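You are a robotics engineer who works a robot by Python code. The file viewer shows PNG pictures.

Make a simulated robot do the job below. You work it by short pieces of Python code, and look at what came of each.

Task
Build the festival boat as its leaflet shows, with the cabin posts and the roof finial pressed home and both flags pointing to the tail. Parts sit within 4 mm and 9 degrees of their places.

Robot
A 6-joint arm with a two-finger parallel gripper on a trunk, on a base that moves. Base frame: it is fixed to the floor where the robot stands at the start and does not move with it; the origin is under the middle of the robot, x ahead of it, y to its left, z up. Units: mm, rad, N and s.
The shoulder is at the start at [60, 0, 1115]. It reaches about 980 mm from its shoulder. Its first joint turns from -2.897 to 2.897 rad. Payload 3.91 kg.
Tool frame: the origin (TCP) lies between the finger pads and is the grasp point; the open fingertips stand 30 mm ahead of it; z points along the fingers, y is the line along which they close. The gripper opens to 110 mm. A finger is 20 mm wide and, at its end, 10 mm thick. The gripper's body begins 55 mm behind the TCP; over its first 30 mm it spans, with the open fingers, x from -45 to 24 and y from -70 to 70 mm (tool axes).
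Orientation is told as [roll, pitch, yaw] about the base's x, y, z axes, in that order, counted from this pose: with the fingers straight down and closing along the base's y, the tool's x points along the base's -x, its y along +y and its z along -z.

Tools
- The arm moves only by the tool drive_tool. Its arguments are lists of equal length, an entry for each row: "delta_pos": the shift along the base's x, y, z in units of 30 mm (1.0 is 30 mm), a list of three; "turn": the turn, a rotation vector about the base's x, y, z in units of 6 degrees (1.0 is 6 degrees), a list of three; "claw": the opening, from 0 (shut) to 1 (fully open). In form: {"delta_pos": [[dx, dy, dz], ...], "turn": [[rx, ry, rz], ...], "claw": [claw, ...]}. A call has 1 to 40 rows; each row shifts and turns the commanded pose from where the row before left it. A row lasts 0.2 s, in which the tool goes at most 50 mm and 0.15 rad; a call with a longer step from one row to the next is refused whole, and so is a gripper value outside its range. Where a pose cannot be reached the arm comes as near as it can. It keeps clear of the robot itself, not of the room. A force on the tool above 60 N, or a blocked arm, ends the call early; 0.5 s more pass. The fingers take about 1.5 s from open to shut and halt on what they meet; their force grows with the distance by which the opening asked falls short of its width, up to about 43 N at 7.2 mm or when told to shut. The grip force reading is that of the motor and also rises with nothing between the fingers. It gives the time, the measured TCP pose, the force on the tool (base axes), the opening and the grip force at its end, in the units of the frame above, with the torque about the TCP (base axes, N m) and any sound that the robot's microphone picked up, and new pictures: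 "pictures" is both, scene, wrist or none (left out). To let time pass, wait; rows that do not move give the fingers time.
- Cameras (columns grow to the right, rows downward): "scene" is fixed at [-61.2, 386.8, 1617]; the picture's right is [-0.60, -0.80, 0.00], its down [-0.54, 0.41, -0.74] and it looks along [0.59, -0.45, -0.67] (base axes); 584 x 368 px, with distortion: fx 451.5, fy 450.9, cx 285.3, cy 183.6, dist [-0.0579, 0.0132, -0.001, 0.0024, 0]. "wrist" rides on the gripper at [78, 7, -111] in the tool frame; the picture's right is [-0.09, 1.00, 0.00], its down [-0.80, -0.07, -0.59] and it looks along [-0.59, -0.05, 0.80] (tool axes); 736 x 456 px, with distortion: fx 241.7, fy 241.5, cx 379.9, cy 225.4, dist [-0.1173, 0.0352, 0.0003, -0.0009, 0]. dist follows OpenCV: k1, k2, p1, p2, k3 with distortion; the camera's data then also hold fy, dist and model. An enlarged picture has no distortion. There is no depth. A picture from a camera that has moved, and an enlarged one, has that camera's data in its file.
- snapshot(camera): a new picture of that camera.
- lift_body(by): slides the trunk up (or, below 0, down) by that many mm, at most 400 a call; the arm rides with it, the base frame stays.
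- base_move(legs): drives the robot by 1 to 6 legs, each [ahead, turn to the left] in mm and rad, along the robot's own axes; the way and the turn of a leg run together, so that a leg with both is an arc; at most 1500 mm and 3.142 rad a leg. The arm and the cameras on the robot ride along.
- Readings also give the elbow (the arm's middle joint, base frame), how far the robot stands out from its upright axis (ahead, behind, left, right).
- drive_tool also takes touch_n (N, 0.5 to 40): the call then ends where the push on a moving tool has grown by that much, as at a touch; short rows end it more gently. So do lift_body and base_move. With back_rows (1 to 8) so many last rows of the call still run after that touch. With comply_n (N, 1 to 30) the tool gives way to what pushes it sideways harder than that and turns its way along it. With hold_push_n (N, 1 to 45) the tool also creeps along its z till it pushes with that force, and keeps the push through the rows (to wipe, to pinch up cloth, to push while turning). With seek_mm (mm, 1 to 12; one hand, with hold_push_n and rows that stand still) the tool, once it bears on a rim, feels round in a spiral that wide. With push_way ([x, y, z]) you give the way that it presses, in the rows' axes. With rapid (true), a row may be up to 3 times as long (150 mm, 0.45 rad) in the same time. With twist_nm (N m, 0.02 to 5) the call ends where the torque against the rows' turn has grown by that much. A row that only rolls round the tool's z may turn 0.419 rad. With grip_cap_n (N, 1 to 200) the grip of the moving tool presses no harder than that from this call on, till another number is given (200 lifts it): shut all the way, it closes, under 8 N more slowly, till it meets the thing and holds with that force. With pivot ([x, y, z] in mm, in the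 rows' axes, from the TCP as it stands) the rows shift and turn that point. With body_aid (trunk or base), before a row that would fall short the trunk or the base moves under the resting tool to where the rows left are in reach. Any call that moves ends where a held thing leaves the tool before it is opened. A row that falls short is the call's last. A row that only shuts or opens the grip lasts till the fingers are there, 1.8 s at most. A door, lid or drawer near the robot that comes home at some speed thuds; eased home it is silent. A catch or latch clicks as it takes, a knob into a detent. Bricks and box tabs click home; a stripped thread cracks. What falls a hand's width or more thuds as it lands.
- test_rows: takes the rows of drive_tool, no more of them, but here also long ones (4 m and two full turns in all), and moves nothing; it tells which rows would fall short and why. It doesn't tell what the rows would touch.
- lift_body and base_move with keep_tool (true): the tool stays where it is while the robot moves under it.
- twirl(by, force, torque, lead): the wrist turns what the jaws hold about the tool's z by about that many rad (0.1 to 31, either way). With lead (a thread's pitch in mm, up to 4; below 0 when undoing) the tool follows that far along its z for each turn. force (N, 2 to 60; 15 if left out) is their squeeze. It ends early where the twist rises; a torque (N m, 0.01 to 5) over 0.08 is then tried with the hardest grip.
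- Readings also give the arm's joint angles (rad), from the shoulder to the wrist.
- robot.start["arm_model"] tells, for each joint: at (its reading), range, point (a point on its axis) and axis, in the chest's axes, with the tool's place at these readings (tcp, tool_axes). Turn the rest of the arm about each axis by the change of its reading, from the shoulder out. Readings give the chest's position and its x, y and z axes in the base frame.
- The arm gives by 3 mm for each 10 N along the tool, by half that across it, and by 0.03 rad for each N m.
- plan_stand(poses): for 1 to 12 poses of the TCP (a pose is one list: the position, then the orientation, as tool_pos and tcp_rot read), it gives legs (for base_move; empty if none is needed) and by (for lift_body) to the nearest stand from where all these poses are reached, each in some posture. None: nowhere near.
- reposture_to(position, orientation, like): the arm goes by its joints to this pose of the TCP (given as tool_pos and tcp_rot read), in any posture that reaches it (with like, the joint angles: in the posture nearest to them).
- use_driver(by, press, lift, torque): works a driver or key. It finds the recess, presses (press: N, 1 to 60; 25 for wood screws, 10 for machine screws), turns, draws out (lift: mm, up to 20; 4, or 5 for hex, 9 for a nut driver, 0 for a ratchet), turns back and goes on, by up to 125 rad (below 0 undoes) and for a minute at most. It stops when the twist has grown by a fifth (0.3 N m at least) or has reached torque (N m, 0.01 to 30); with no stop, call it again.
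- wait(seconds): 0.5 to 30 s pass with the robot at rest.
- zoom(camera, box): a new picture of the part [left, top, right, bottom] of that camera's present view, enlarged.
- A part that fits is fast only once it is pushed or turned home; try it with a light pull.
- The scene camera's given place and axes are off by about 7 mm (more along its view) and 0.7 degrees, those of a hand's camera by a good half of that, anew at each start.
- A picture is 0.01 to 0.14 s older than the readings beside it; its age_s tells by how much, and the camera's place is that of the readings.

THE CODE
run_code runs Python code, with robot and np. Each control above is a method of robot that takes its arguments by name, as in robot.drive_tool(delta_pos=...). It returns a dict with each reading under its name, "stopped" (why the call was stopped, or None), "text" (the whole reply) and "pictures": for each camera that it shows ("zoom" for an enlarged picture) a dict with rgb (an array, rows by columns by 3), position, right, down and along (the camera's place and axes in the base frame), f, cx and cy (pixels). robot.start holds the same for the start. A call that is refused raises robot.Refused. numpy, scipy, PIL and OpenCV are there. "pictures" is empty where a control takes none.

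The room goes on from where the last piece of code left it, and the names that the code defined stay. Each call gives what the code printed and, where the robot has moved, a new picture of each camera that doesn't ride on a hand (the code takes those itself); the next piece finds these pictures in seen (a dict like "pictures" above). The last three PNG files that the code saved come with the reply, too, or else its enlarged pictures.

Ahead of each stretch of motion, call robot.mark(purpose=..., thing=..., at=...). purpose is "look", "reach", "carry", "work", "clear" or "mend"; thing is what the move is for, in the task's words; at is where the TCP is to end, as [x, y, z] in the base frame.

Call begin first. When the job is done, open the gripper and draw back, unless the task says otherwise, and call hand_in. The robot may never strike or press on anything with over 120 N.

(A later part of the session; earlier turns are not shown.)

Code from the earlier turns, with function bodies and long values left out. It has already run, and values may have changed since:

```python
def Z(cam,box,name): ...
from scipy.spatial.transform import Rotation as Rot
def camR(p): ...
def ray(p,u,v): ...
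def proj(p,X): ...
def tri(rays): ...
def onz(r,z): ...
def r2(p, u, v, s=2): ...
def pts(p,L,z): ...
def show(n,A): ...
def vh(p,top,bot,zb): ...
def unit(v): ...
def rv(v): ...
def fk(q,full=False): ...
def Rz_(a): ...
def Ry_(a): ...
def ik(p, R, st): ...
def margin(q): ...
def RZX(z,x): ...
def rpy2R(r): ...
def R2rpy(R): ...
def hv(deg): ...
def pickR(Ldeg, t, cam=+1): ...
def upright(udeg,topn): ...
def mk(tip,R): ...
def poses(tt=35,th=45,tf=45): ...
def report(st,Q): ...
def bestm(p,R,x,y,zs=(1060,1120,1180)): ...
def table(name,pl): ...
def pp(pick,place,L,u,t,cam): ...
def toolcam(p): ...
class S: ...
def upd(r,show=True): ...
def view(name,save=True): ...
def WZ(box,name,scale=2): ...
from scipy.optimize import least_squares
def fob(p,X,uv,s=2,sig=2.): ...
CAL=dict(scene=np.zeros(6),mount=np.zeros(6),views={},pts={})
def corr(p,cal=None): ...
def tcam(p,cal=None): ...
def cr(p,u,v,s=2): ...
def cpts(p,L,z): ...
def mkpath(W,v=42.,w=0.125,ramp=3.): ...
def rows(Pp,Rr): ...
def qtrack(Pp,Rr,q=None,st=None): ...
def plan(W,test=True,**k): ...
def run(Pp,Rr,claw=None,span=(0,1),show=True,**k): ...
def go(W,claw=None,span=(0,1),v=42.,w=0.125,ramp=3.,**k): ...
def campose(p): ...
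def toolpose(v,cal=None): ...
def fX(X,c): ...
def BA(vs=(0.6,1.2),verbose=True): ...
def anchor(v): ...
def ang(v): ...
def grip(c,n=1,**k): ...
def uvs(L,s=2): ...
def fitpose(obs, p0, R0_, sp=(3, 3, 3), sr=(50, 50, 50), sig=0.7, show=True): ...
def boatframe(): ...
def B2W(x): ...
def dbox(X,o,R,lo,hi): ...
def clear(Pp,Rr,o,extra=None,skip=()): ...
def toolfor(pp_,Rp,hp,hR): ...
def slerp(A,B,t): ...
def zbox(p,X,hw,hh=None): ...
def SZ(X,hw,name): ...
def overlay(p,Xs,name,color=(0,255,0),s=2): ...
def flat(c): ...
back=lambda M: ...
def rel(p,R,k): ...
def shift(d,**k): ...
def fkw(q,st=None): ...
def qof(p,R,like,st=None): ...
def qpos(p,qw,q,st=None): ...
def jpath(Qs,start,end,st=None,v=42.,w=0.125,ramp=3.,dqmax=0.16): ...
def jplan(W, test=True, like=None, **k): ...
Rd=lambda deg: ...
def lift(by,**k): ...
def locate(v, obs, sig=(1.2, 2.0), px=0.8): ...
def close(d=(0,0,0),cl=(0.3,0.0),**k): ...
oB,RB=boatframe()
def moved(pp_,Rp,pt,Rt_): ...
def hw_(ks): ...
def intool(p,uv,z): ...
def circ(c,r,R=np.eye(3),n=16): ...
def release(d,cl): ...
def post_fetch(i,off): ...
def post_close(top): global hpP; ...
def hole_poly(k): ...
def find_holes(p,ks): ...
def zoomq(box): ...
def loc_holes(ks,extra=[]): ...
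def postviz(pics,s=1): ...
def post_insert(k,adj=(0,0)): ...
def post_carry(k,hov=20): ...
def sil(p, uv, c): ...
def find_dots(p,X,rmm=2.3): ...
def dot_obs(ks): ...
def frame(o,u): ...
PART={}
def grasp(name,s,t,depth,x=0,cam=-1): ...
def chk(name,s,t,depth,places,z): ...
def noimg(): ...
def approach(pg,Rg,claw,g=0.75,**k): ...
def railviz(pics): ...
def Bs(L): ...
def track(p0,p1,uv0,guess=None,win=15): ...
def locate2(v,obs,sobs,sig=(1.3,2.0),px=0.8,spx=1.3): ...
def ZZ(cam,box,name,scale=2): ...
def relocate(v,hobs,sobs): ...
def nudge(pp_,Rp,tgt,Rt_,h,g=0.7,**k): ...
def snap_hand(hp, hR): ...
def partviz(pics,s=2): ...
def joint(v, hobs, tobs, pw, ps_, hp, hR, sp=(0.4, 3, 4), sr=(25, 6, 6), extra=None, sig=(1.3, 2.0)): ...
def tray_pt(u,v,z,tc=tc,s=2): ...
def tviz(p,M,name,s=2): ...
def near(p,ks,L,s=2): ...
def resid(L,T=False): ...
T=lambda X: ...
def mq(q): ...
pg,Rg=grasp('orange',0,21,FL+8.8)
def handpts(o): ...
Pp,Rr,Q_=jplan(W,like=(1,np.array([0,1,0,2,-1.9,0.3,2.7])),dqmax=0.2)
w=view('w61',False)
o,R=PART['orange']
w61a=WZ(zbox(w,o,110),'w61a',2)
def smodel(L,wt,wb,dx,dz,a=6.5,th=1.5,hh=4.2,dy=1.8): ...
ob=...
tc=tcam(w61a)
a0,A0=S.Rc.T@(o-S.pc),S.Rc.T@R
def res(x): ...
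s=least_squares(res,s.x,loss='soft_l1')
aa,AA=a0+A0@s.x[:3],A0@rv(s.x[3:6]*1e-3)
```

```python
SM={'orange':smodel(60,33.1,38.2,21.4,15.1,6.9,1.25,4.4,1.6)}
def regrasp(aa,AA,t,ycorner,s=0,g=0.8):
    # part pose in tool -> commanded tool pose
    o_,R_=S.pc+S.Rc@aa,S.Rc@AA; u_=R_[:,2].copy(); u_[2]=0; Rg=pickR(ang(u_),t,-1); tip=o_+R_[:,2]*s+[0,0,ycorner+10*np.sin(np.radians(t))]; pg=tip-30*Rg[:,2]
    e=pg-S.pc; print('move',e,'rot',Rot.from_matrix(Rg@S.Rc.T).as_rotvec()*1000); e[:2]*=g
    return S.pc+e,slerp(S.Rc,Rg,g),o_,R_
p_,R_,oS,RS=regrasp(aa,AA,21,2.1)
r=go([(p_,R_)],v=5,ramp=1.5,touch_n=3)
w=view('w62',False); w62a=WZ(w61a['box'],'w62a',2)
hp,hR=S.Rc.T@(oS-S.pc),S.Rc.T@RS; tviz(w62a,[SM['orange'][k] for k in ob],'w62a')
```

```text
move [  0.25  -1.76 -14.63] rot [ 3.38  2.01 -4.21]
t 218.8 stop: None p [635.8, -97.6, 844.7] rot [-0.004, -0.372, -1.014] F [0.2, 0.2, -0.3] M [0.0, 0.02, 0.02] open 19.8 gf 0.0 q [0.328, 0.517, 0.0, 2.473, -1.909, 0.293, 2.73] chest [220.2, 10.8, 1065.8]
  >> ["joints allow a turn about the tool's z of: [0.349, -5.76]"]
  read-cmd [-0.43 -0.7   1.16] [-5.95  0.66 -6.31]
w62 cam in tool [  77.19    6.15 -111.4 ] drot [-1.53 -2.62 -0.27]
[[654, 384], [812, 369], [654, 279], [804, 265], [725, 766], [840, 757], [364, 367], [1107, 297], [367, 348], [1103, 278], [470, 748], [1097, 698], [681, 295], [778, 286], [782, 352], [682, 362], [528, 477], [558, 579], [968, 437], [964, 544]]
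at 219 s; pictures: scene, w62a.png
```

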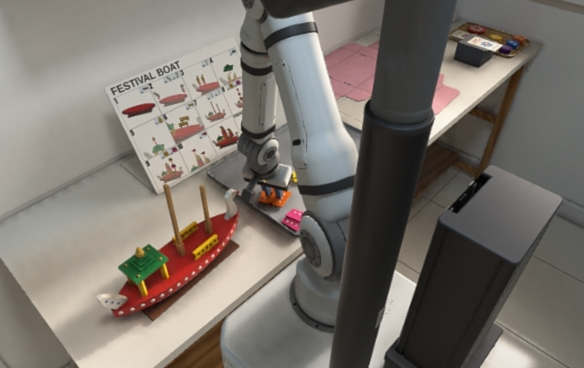

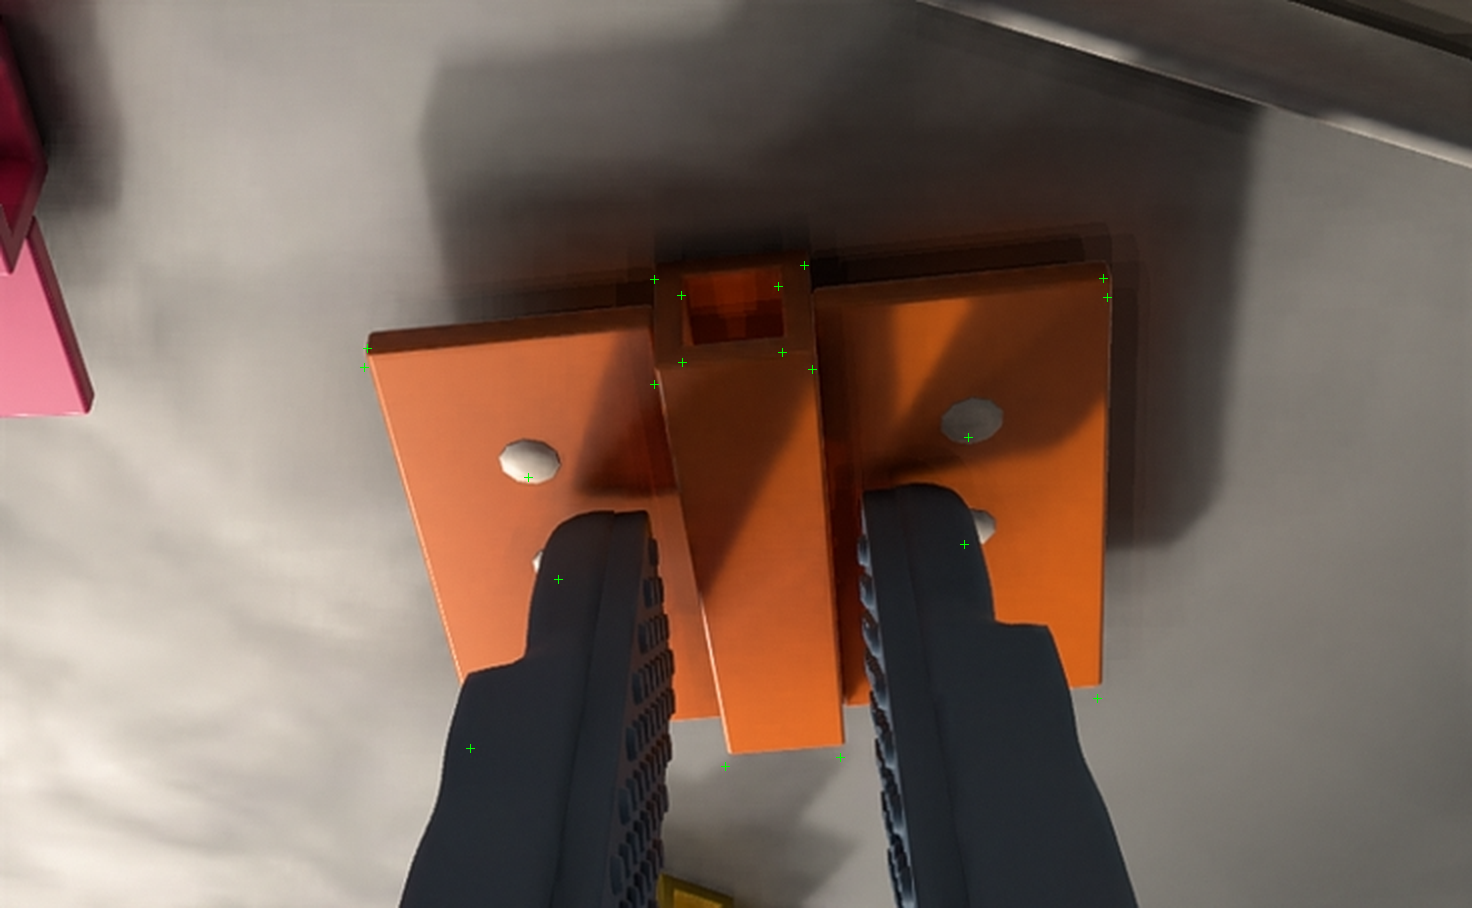

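```python
def sfit(p,ob,M,a0,A0,sp=(3,3,3),sr=(4,30,4),s=2):
    return fitpose([(tcam(p),[M[k] for k in ob],uvs(list(ob.values()),s))],a0,A0,sp=sp,sr=sr,sig=0.8)
ob2=dict(tTLu=(657,369),tTRu=(815,355),tBLu=(728,753),tBRu=(844,744),wTLu=(368,355),wTLd=(369,334),wTRu=(1111,279),wTRd=(1107,262),wBRu=(1102,684),hTLd=(684,275),hTRd=(781,266),hTRu=(786,337),hTLu=(688,345),d0Lu=(530,461),d0Ru=(972,420))
aa,AA=sfit(w62a,ob2,SM['orange'],hp,hR); print('corner in part',AA.T@(np.array([10,0,30.])-aa))
sz=SZ(oS,16,'sz')
```

```text
fit d [-0.52 -1.06  0.99 -4.72  3.25  0.99] sd [0.05 0.17 0.17 2.34 1.81 2.54] res px [ 0.2 -1.   0.9 -2.3  1.   0.4  0.  -0.  -0.9 -2.7  0.7 -0.7  0.6  0.2  0.  -1.6 -0.9 -0.2  0.   3.8 -0.1  3.2 -0.4 -1.3 -2.6  0.5  1.1  1.3  0.4  1. ]
corner in part [0.36 3.11 8.66]
at 219 s; pictures: sz.png
```

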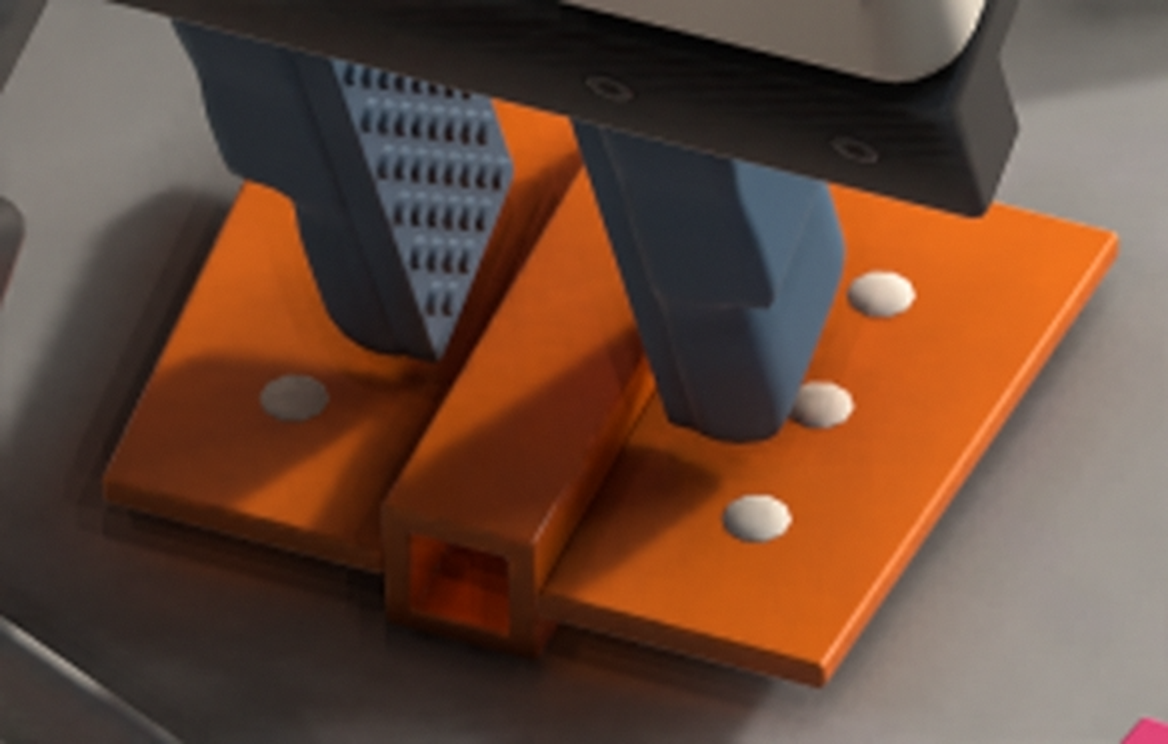

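```python
r=close((0,0,-1.1),(0.17,0.0))
w=view('w63',False); w63a=WZ(w61a['box'],'w63a',2)
hp,hR=snap_hand(aa+S.Rc.T@[0,0,1.1],AA); tviz(w63a,[SM['orange'][k] for k in ob2],'w63a'); sz=SZ(oS,16,'sz')
```

```text
t 219.9 stop: None p [635.7, -97.4, 844.2] rot [-0.004, -0.372, -1.014] F [0.3, -0.1, 2.0] M [-0.01, 0.01, 0.01] open 12.8 gf 43.3 q [0.328, 0.518, 0.0, 2.473, -1.916, 0.295, 2.738] chest [220.0, 10.9, 1065.8]
w63 cam in tool [  77.54    7.3  -111.44] drot [ 0.05 -1.93  0.47]
[[653, 377], [813, 362], [725, 761], [841, 752], [362, 359], [365, 340], [1110, 290], [1106, 271], [1099, 693], [681, 287], [778, 278], [783, 345], [682, 354], [527, 470], [970, 430]]
at 220 s; pictures: scene, w63a.png, sz.png
```

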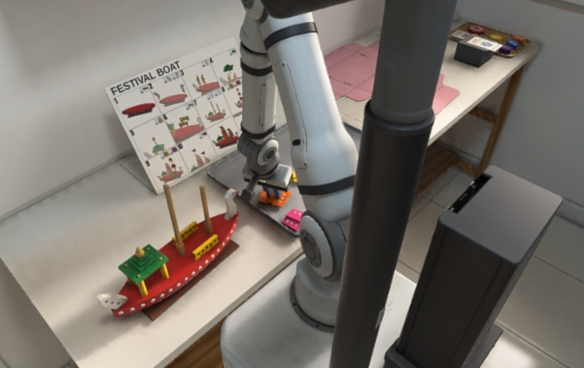

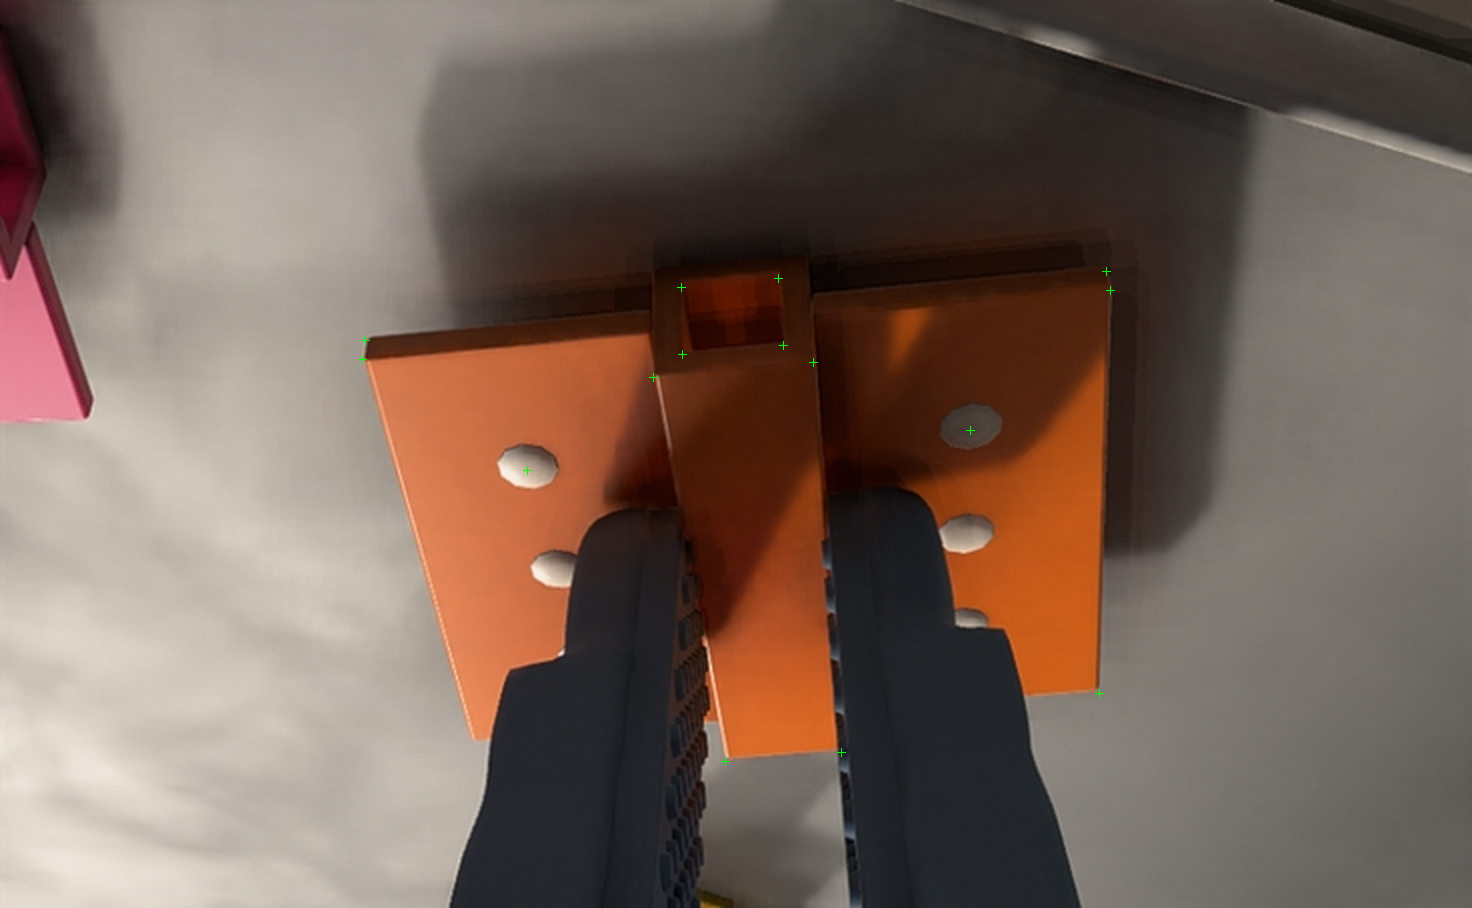

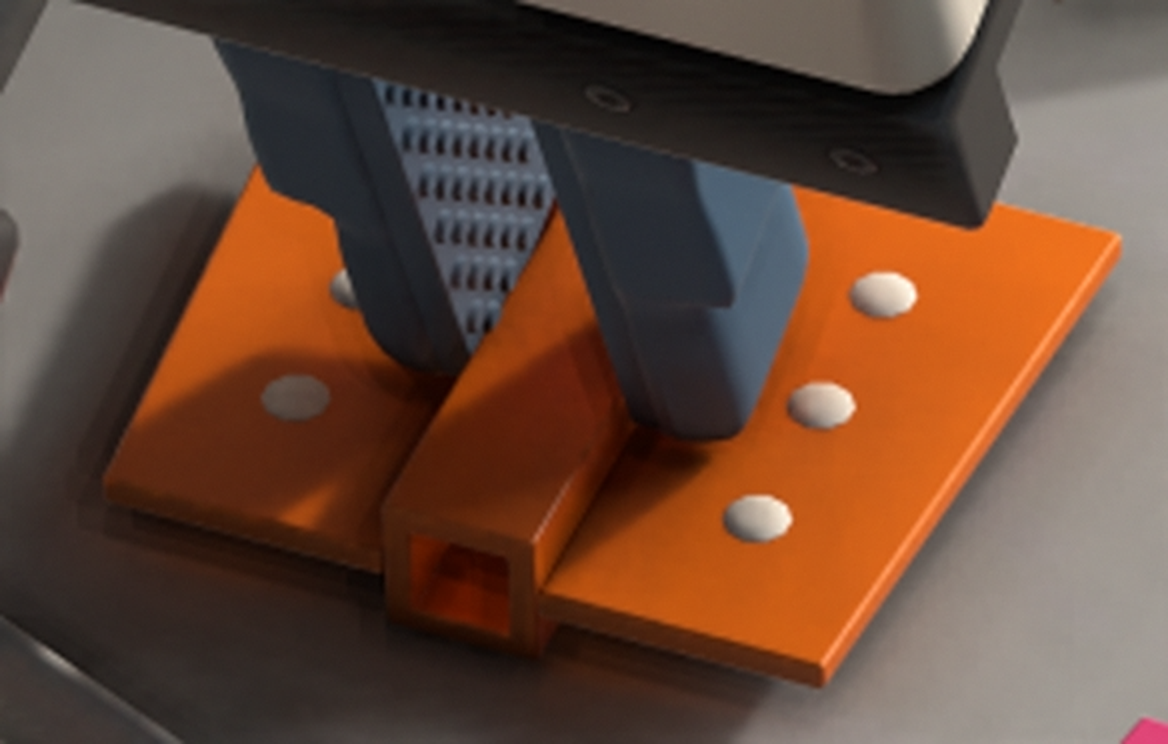

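```python
hp=hp+hR@[0,-0.4,0.3]
tgt=B2W([0,0,204+30]); pH,RH=toolfor(tgt+[0,0,7],RB,hp,hR)
robot.mark(purpose='carry',thing='orange sail',at=[float(x) for x in pH-[0,0,176]])
r=lift(108)
def sailpts(M): return np.array([v for k,v in M.items() if k[0] in 'tw'])
W=[(np.array([670,-90,1020.]),0.2),(np.array([690,20,1100.]),0.55),(pH+[25,-45,25],0.9),(pH+[0,0,10],RH),(pH,RH)]
Pp,Rr,Q_=jplan(W,like=(0,np.array([0,1,0,2,0.1,1.8,0.1])),dqmax=0.2)
clear(Pp,Rr,13,extra=sailpts(SM['orange'])@hR.T+hp)
print(np.round(Pp[::2]));print(Q_[::3])
w=view('w64',False); w64a=WZ(w61a['box'],'w64a',2); tviz(w64a,[SM['orange'][k] for k in ob2],'w64a')
```

```text
t 221.8 stop: None p [636.7, -97.7, 951.4] rot [-0.004, -0.372, -1.014] F [0.1, 0.3, 0.3] M [0.01, -0.01, 0.02] open 12.8 gf 43.0 q [0.328, 0.52, 0.0, 2.473, -1.916, 0.295, 2.738] chest [217.9, 12.4, 1174.2]
rows 24 min margin 0.10 min|q6| 0.29 end q [-0.24  0.76  0.    1.7   0.15  1.87  0.1 ]
every row is in reach
close: {('part', 'mastL'): (6.1, 24), ('finger', 'mastL'): (26.0, 24)}
[[ 636.  -97.  950.]
 [ 645.  -97.  965.]
 [ 667.  -94. 1008.]
 [ 678.  -73. 1039.]
 [ 695.  -18. 1077.]
 [ 688.   24. 1102.]
 [ 676.   52. 1115.]
 [ 665.   82. 1121.]
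 [ 654.  111. 1124.]
 [ 642.  140. 1126.]
 [ 628.  167. 1125.]
 [ 616.  191. 1119.]
 [ 613.  195. 1101.]]
[[ 0.33  0.52  0.    2.47 -1.93  0.29  2.74]
 [ 0.25  0.46  0.    2.45 -1.75  0.43  2.51]
 [ 0.05  0.42  0.    2.35 -1.33  0.75  1.99]
 [-0.15  0.43  0.    2.12 -0.87  1.1   1.41]
 [-0.19  0.46  0.    1.96 -0.56  1.35  1.  ]
 [-0.2   0.52  0.    1.84 -0.31  1.54  0.69]
 [-0.21  0.59  0.    1.76 -0.1   1.7   0.43]
 [-0.23  0.68  0.    1.71  0.09  1.84  0.19]
 [-0.24  0.76  0.    1.7   0.15  1.87  0.1 ]]
w64 cam in tool [  78.64    6.67 -112.61] drot [-1.93 -2.4  -1.02]
[[653, 371], [812, 356], [725, 757], [840, 748], [362, 354], [365, 335], [1110, 284], [1105, 265], [1099, 689], [681, 281], [778, 272], [782, 339], [681, 348], [527, 465], [970, 425]]
at 222 s; pictures: scene, w64a.png
```

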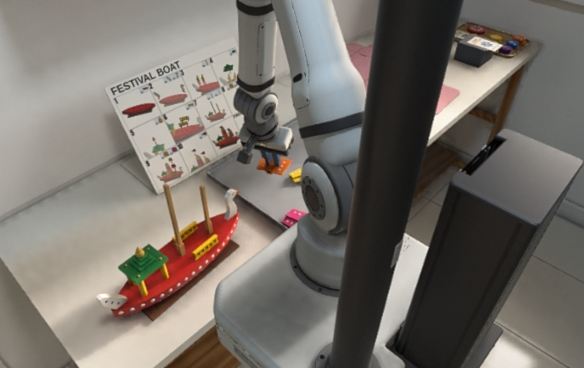

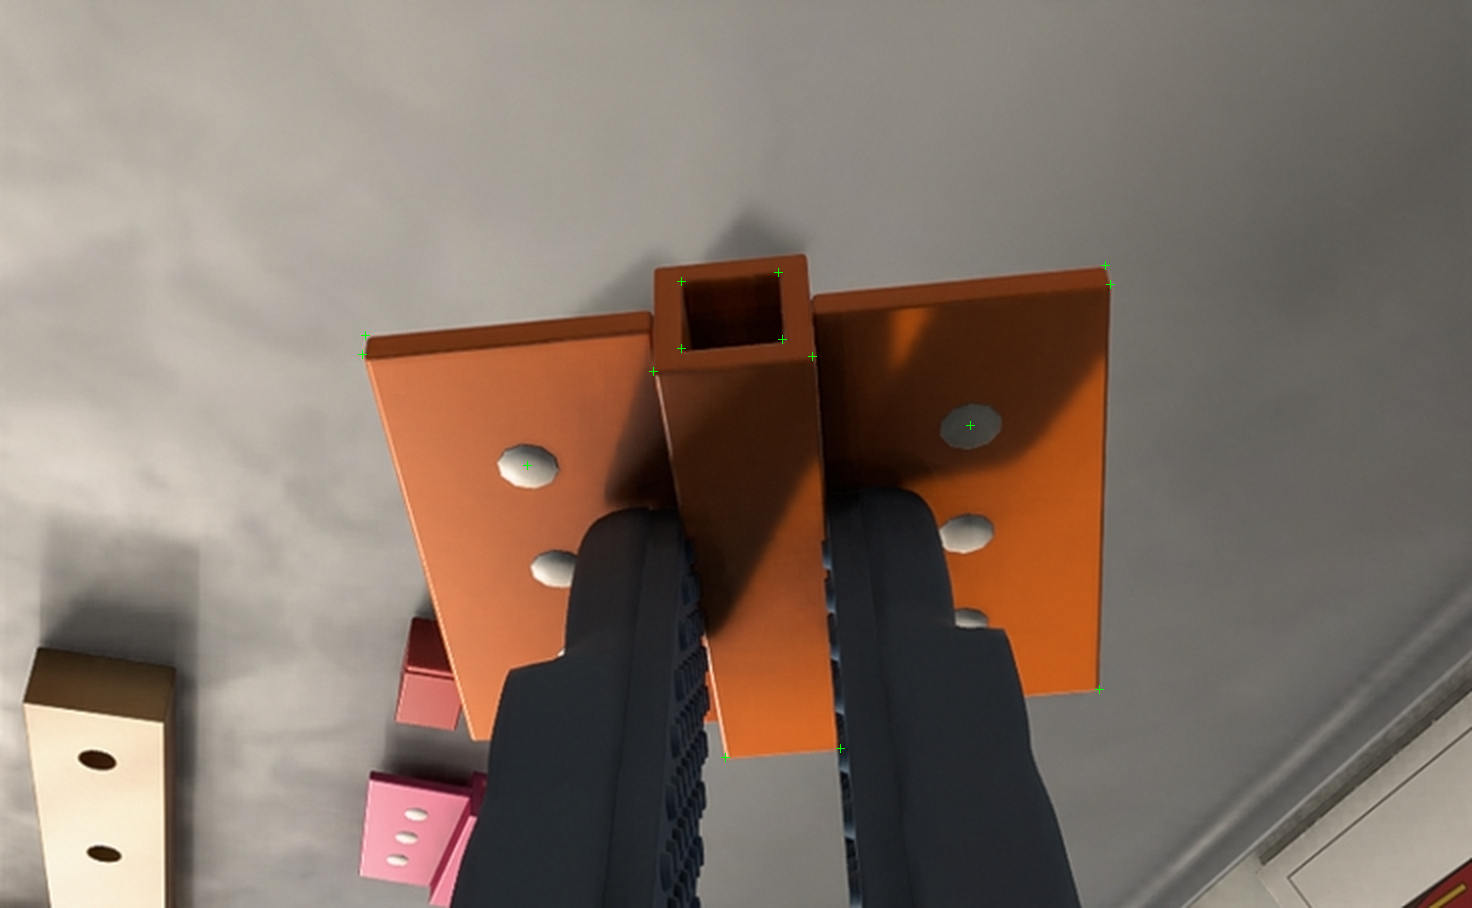

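```python
r=run(Pp,Rr)
w=view('w65',False); pcmd=S.pc.copy()
w65a=WZ([170,60,590,320],'w65a',2); s65=SZ(tgt+[0,0,-5],34,'s65')
SO=SM['orange']; keys=['tTLd','tTRd','tTRu','tBLd','tBRd','tBRu','wTLd','wTRd','wBLd','wBRd','d0Ld','d1Ld','d2Ld','d0Rd','d1Rd','d2Rd']
pS,RS=partviz([(s65,'s65',np.array([SO[k] for k in keys]))]); print(np.round((proj(corr(s65),np.array([SO[k] for k in keys])@RS.T+pS)+.5)*2-.5).tolist())
```

```text
t 227.1 stop: None p [614.0, 193.4, 1103.7] rot [-0.004, 1.201, 0.241] F [-0.2, -0.8, -0.4] M [-0.03, -0.01, 0.04] open 12.8 gf 42.7 q [-0.243, 0.754, 0.0, 1.703, 0.15, 1.878, 0.103] chest [218.1, 12.3, 1174.2]
  >> ["joints allow a turn about the tool's z of: [2.793, -2.967]"]
  read-cmd [ 1.35 -1.12  2.5 ] [-2.23  2.99  2.54]
w65 cam in tool [  77.53    7.81 -110.45] drot [-0.93 -2.35 -1.51]
part [0. 0. 7.] [0. 0. 0.]
[[618.0, 60.0], [514.0, 123.0], [428.0, 72.0], [714.0, 491.0], [615.0, 556.0], [533.0, 503.0], [775.0, -78.0], [275.0, 226.0], [896.0, 328.0], [351.0, 685.0], [716.0, 86.0], [739.0, 195.0], [761.0, 302.0], [397.0, 283.0], [425.0, 393.0], [452.0, 501.0]]
at 227 s; pictures: scene, w65a.png, s65.png
```

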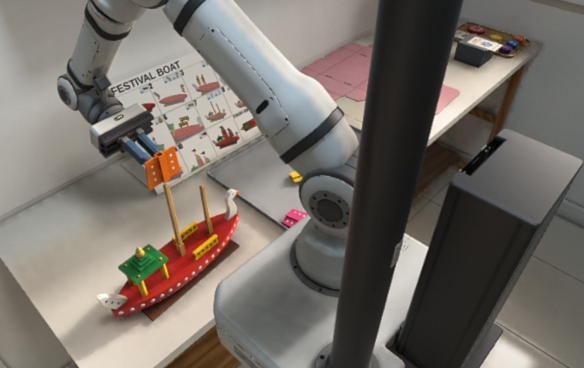

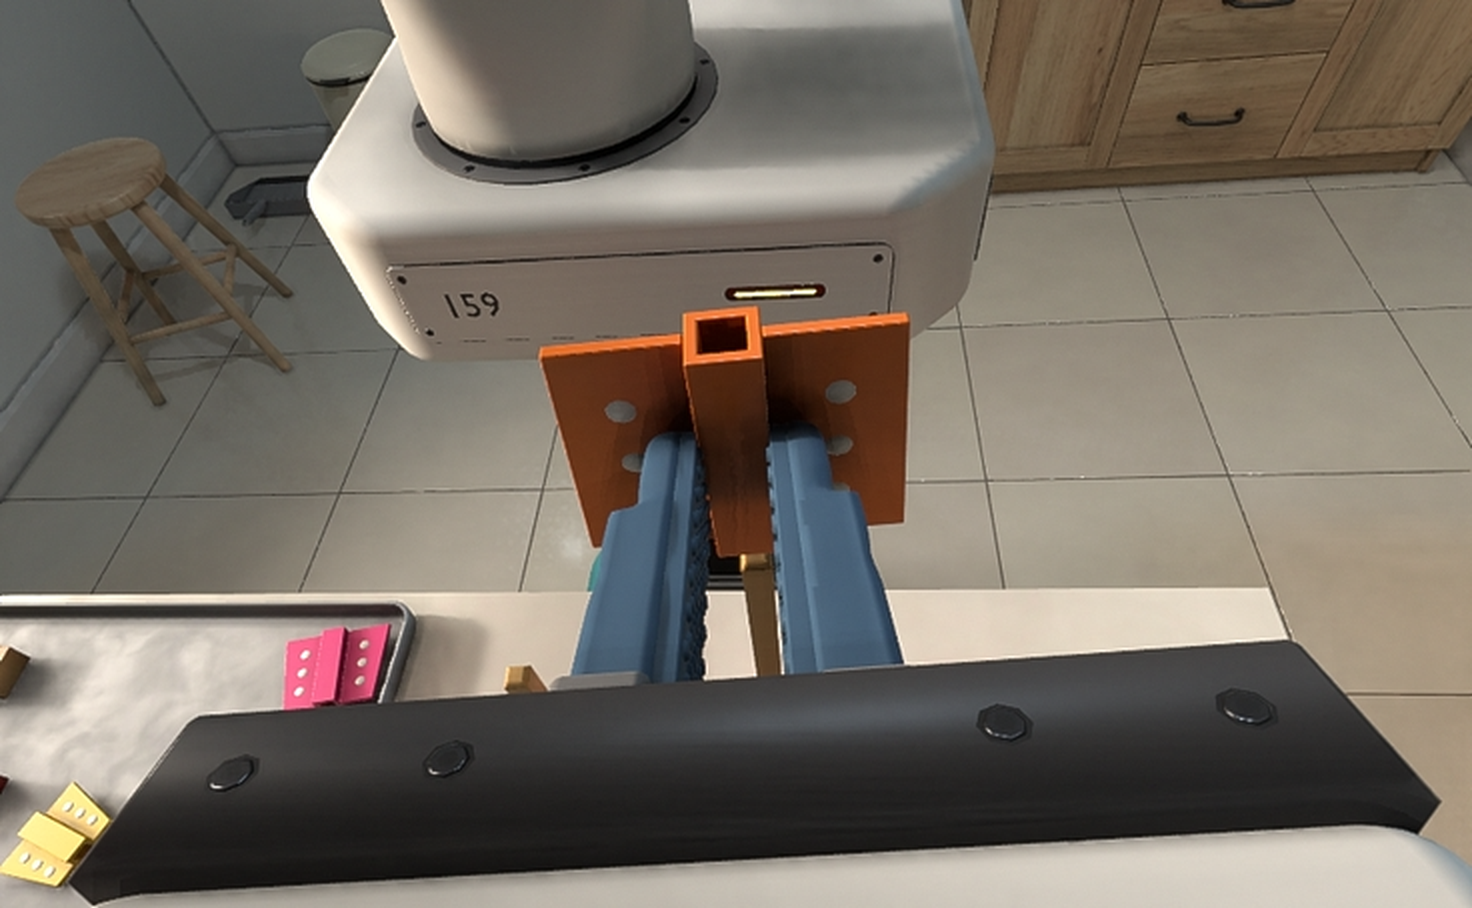

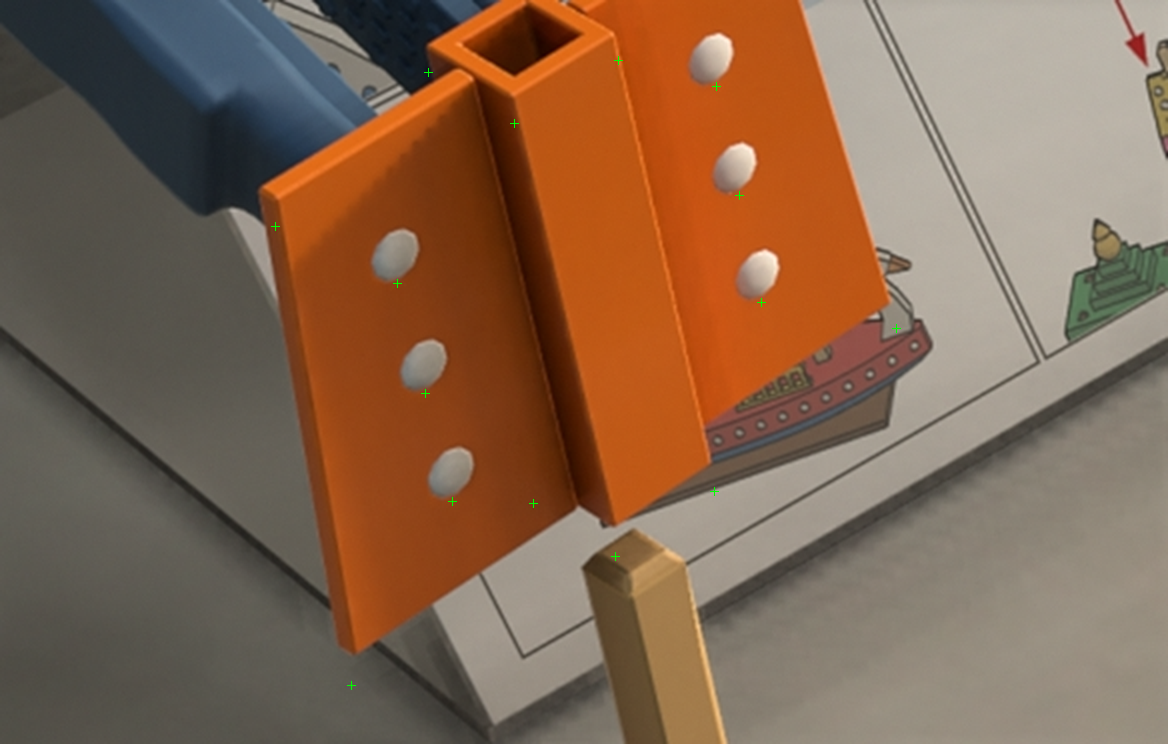

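```python
w65b=WZ([355,195,415,232],'w65b',2); s65b=SZ(B2W([0,0,206]),14,'s65b'); w65c=WZ([225,222,345,296],'w65c',2)
```

```text
at 227 s; pictures: w65b.png, s65b.png, w65c.png
```

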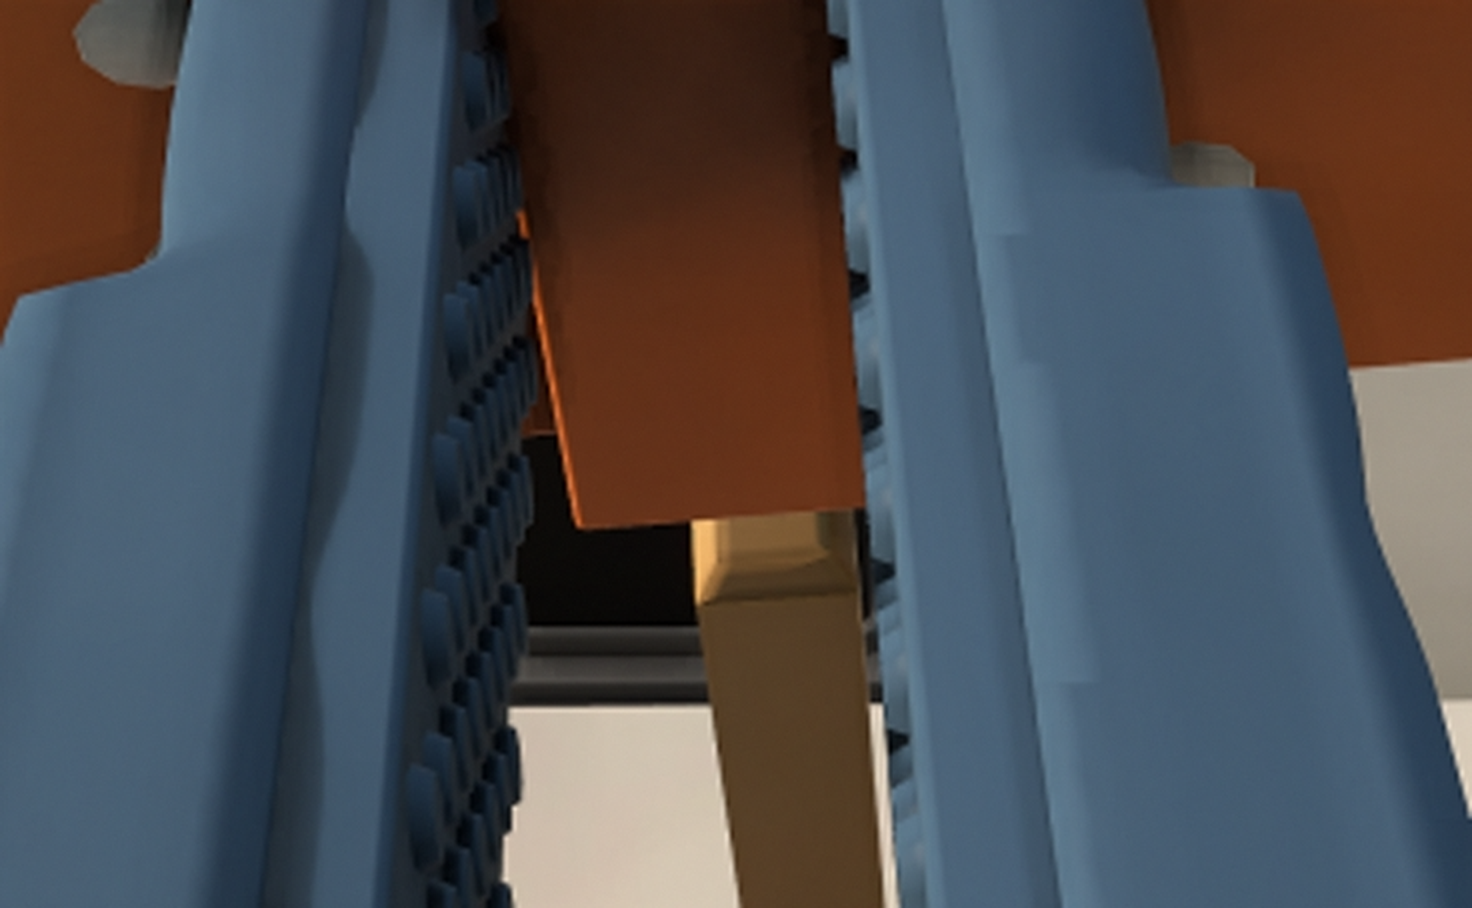

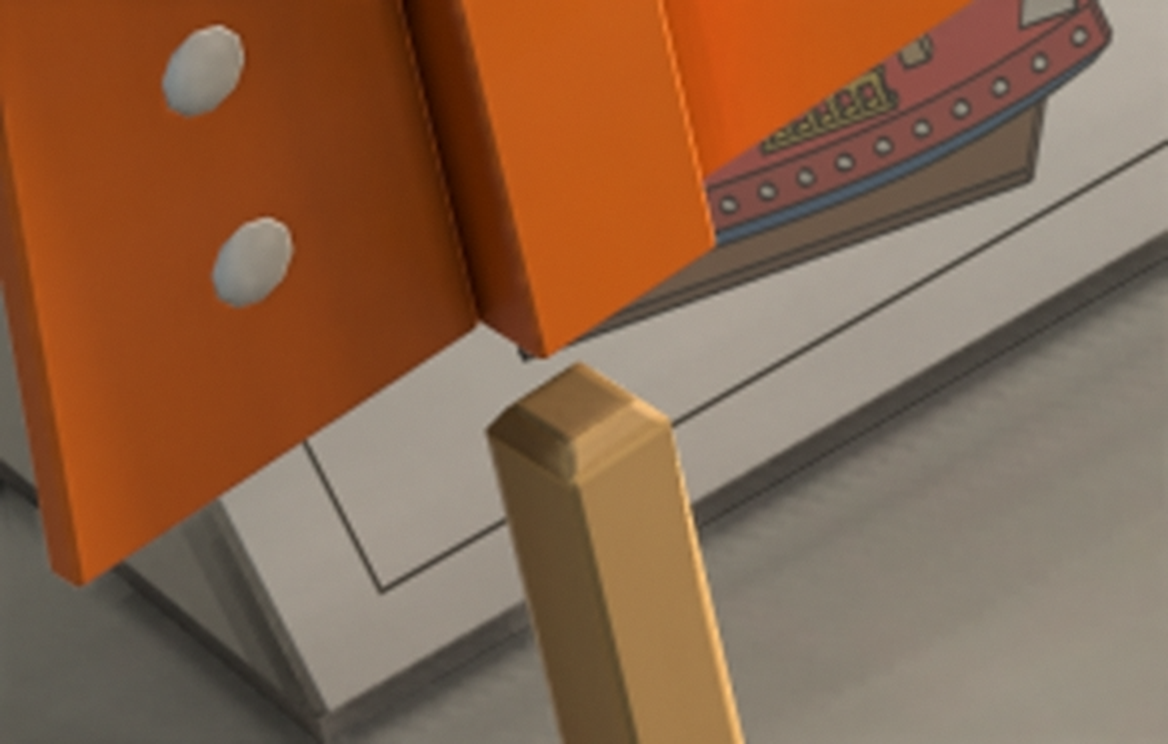

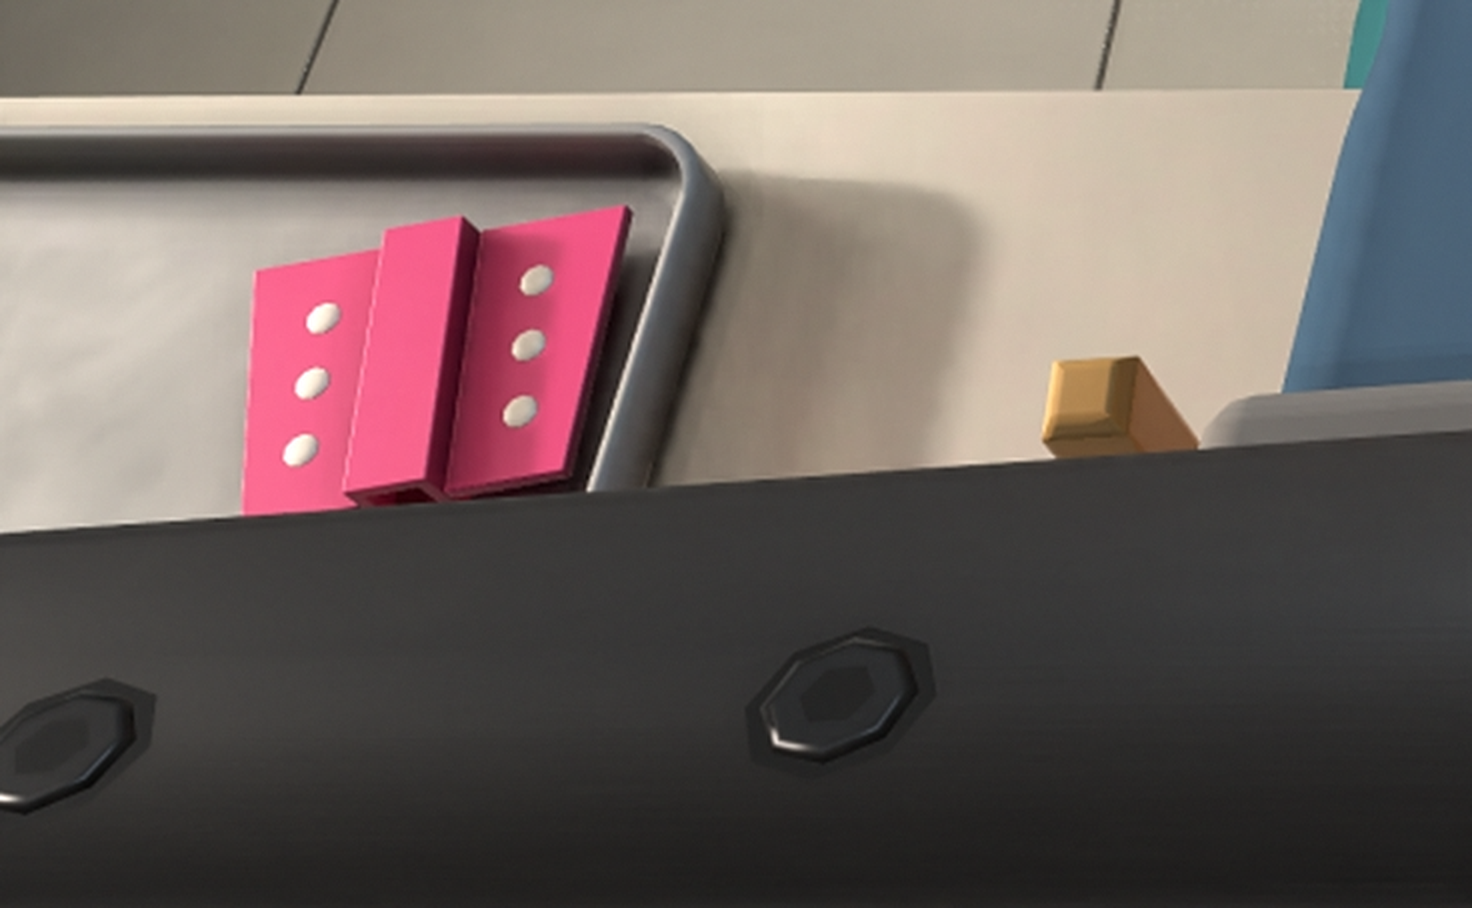

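```python
MTOP={'L':np.array([0,0,201.]),'S':np.array([83,0,141.])}
def mpts(keys): return np.array([[3.95*(1 if k[0]=='+' else -1),3.95*(1 if k[1]=='+' else -1),0] for k in keys])
def sfit2(v,M,pw,ps,mw,ms,hobs,mast,hp,hR,sp=(0.3,1.0,1.0),sr=(15,5,8),sm=(1.5,1.5,2),show=True):
    def un(x): return hp+hR@x[6:9],hR@rv(x[9:12]*1e-3)
    def parts(x):
        CAL['views'][v]=x[:6]; tp,tR=toolpose(v); a,A=un(x); m=MTOP[mast]+x[12:15]; out=[]
        for p,d in pw: out.append((proj(tcam(p),np.array([M[k] for k in d])@A.T+a)-uvs(list(d.values()))).ravel()/1.0)
        for p,d in ps: out.append((proj(corr(p),(np.array([M[k] for k in d])@A.T+a)@tR.T+tp)-uvs(list(d.values()))).ravel()/1.0)
        for p,d in mw+ms: out.append((proj(corr(p),Bs(mpts(d)+m))-uvs(list(d.values()))).ravel()/1.2)
        for p,X,uv in hobs: out.append((proj(corr(p),X)-uv).ravel()/2.0)
        return out
    def res(x): return np.concatenate(parts(x)+[x[:6]/np.repeat((2,3.),3),x[6:9]/sp,x[9:12]/sr,x[12:15]/sm])
    s=least_squares(res,np.zeros(15)); s=least_squares(res,s.x,loss='soft_l1',f_scale=1.5); P_=parts(s.x); anchor(v)
    a,A=un(s.x); m=MTOP[mast]+s.x[12:15]
    if show:
        print('view',s.x[:6],'hand',s.x[6:12],'mast',m)
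        for q in P_: print('  ',np.round(q*2,1).tolist())
    pS,RS=S.pc+S.Rc@a,S.Rc@A; zb=min(v_[2] for v_ in M.values())
    print('mouth rel. mast top',(pS+RS@[0,0,zb]-B2W(m))@RB,'tilt deg',np.degrees(Rot.from_matrix(RB.T@RS).as_rotvec()),'true-read',S.pc-S.p)
    return a,A,m
pw=[(w64a,dict(tTLu=(656,374),tTRu=(814,360),tTLd=(654,269),tTRd=(806,254),wTLu=(366,360),wTLd=(367,339),wTRu=(1111,286),wTRd=(1106,267),wBRu=(1100,689),wBLu=(473,741),tBLu=(727,758),d0Lu=(528,466),d0Ru=(971,426),d1Ru=(967,534))),(w65b,dict(tBLu=(580,529)))]
ps=[(s65,dict(tTLd=(614,34),tTRd=(516,98),tTRu=(428,48),tBLd=(711,461),tBRd=(614,526),wTRd=(277,198),wBLd=(890,301),wBRd=(353,654),d0Ld=(711,58),d1Ld=(735,168),d2Ld=(758,274),d0Rd=(395,255),d1Rd=(424,365),d2Rd=(451,472))),
    (s65b,dict(tBLd=(717,245),tBRd=(544,360),jBRd=(479,322),wBRd=(81,587)))]
mw=[(w65b,{'++':(698,604),'-+':(858,596)})]; ms=[(s65b,{'--':(577,485),'+-':(673,426),'-+':(486,432)})]
hobs=[(w65c,np.array([CAL['pts']['k%d'%i] for i in range(1,7)]),uvs([(323,318),(312,383),(300,450),(536,279),(528,345),(519,411)]))]
hp1,hR1=hp.copy(),hR.copy()
hp,hR,m=sfit2('w65',SO,pw,ps,mw,ms,hobs,'L',hp1,hR1); print(S.pc-pcmd); noimg()
```

```text
view [-1.58  0.78 -0.89 -1.37 -0.4  -3.09] hand [-0.16 -0.01 -0.48  6.21 -0.19  8.08] mast [ -0.03   0.85 200.42]
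   [0.2, -0.5, 1.1, -2.0, 1.1, 0.3, -0.4, 0.1, -0.7, -1.8, 0.9, 0.2, -0.5, -1.5, -0.2, -1.2, -0.6, 1.1, -1.4, 2.8, 0.1, 2.5, 1.4, 2.5, 0.2, 0.7, -0.4, 0.4]
   [0.7, 0.9]
   [2.4, -3.2, -3.4, -3.4, -1.3, -4.6, 1.3, 1.7, 0.5, 1.6, -2.7, -0.7, 3.5, -1.0, -1.7, 3.2, 2.5, -0.9, 1.8, -1.4, 1.4, -0.4, 1.4, -0.4, 0.3, 0.1, 0.5, 0.9]
   [0.6, -0.4, -0.8, 0.2, 3.6, 0.1, -6.9, 4.2]
   [-1.1, 1.2, -1.5, -2.7]
   [-4.7, 2.6, -1.9, -3.2, 1.8, 2.3]
   [-0.1, -0.5, -0.0, -0.6, 0.8, -0.2, 0.1, -0.1, 0.1, -0.8, 0.8, -0.7]
mouth rel. mast top [ 1.61  0.67 12.75] tilt deg [ 0.05 -0.1   0.29] true-read [ 0.58 -0.23 -0.03]
[ 1.93 -1.35  2.47]
at 227 s; pictures: n.png
```

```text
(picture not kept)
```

```python
def snudge(m,M,h,g=0.75,Rt=None):
    zb=min(v_[2] for v_ in M.values()); pS,RS=S.pc+S.Rc@hp,S.Rc@hR; mouth=pS+RS@[0,0,zb]
    return nudge(mouth,RS,B2W(m),RB if Rt is None else Rt,h,g)
p_,R_=snudge(m,SO,5.0)
r=go([(p_,R_)],v=4,ramp=1.5,touch_n=3)
w=view('w66',False); w66b=WZ(w65b['box'],'w66b',2); s66b=ZZ('scene',s65b['box'],'s66b.png'); s66b['view']='scene'; w66c=WZ(w65c['box'],'w66c',2)
```

```text
t 228.3 stop: None p [613.1, 193.7, 1096.3] rot [-0.006, 1.2, 0.239] F [0.7, 0.0, 0.0] M [0.0, 0.02, 0.03] open 12.8 gf 42.9 q [-0.244, 0.766, 0.0, 1.705, 0.15, 1.862, 0.103] chest [218.2, 12.4, 1174.2]
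  >> ["joints allow a turn about the tool's z of: [2.793, -2.967]"]
  read-cmd [-0.77 -0.36  0.4 ] [-1.02 -3.89  9.22]
w66 cam in tool [  77.58    7.28 -111.24] drot [-2.67 -1.73 -2.07]
at 228 s; pictures: scene, w66b.png, s66b.png, w66c.png
```

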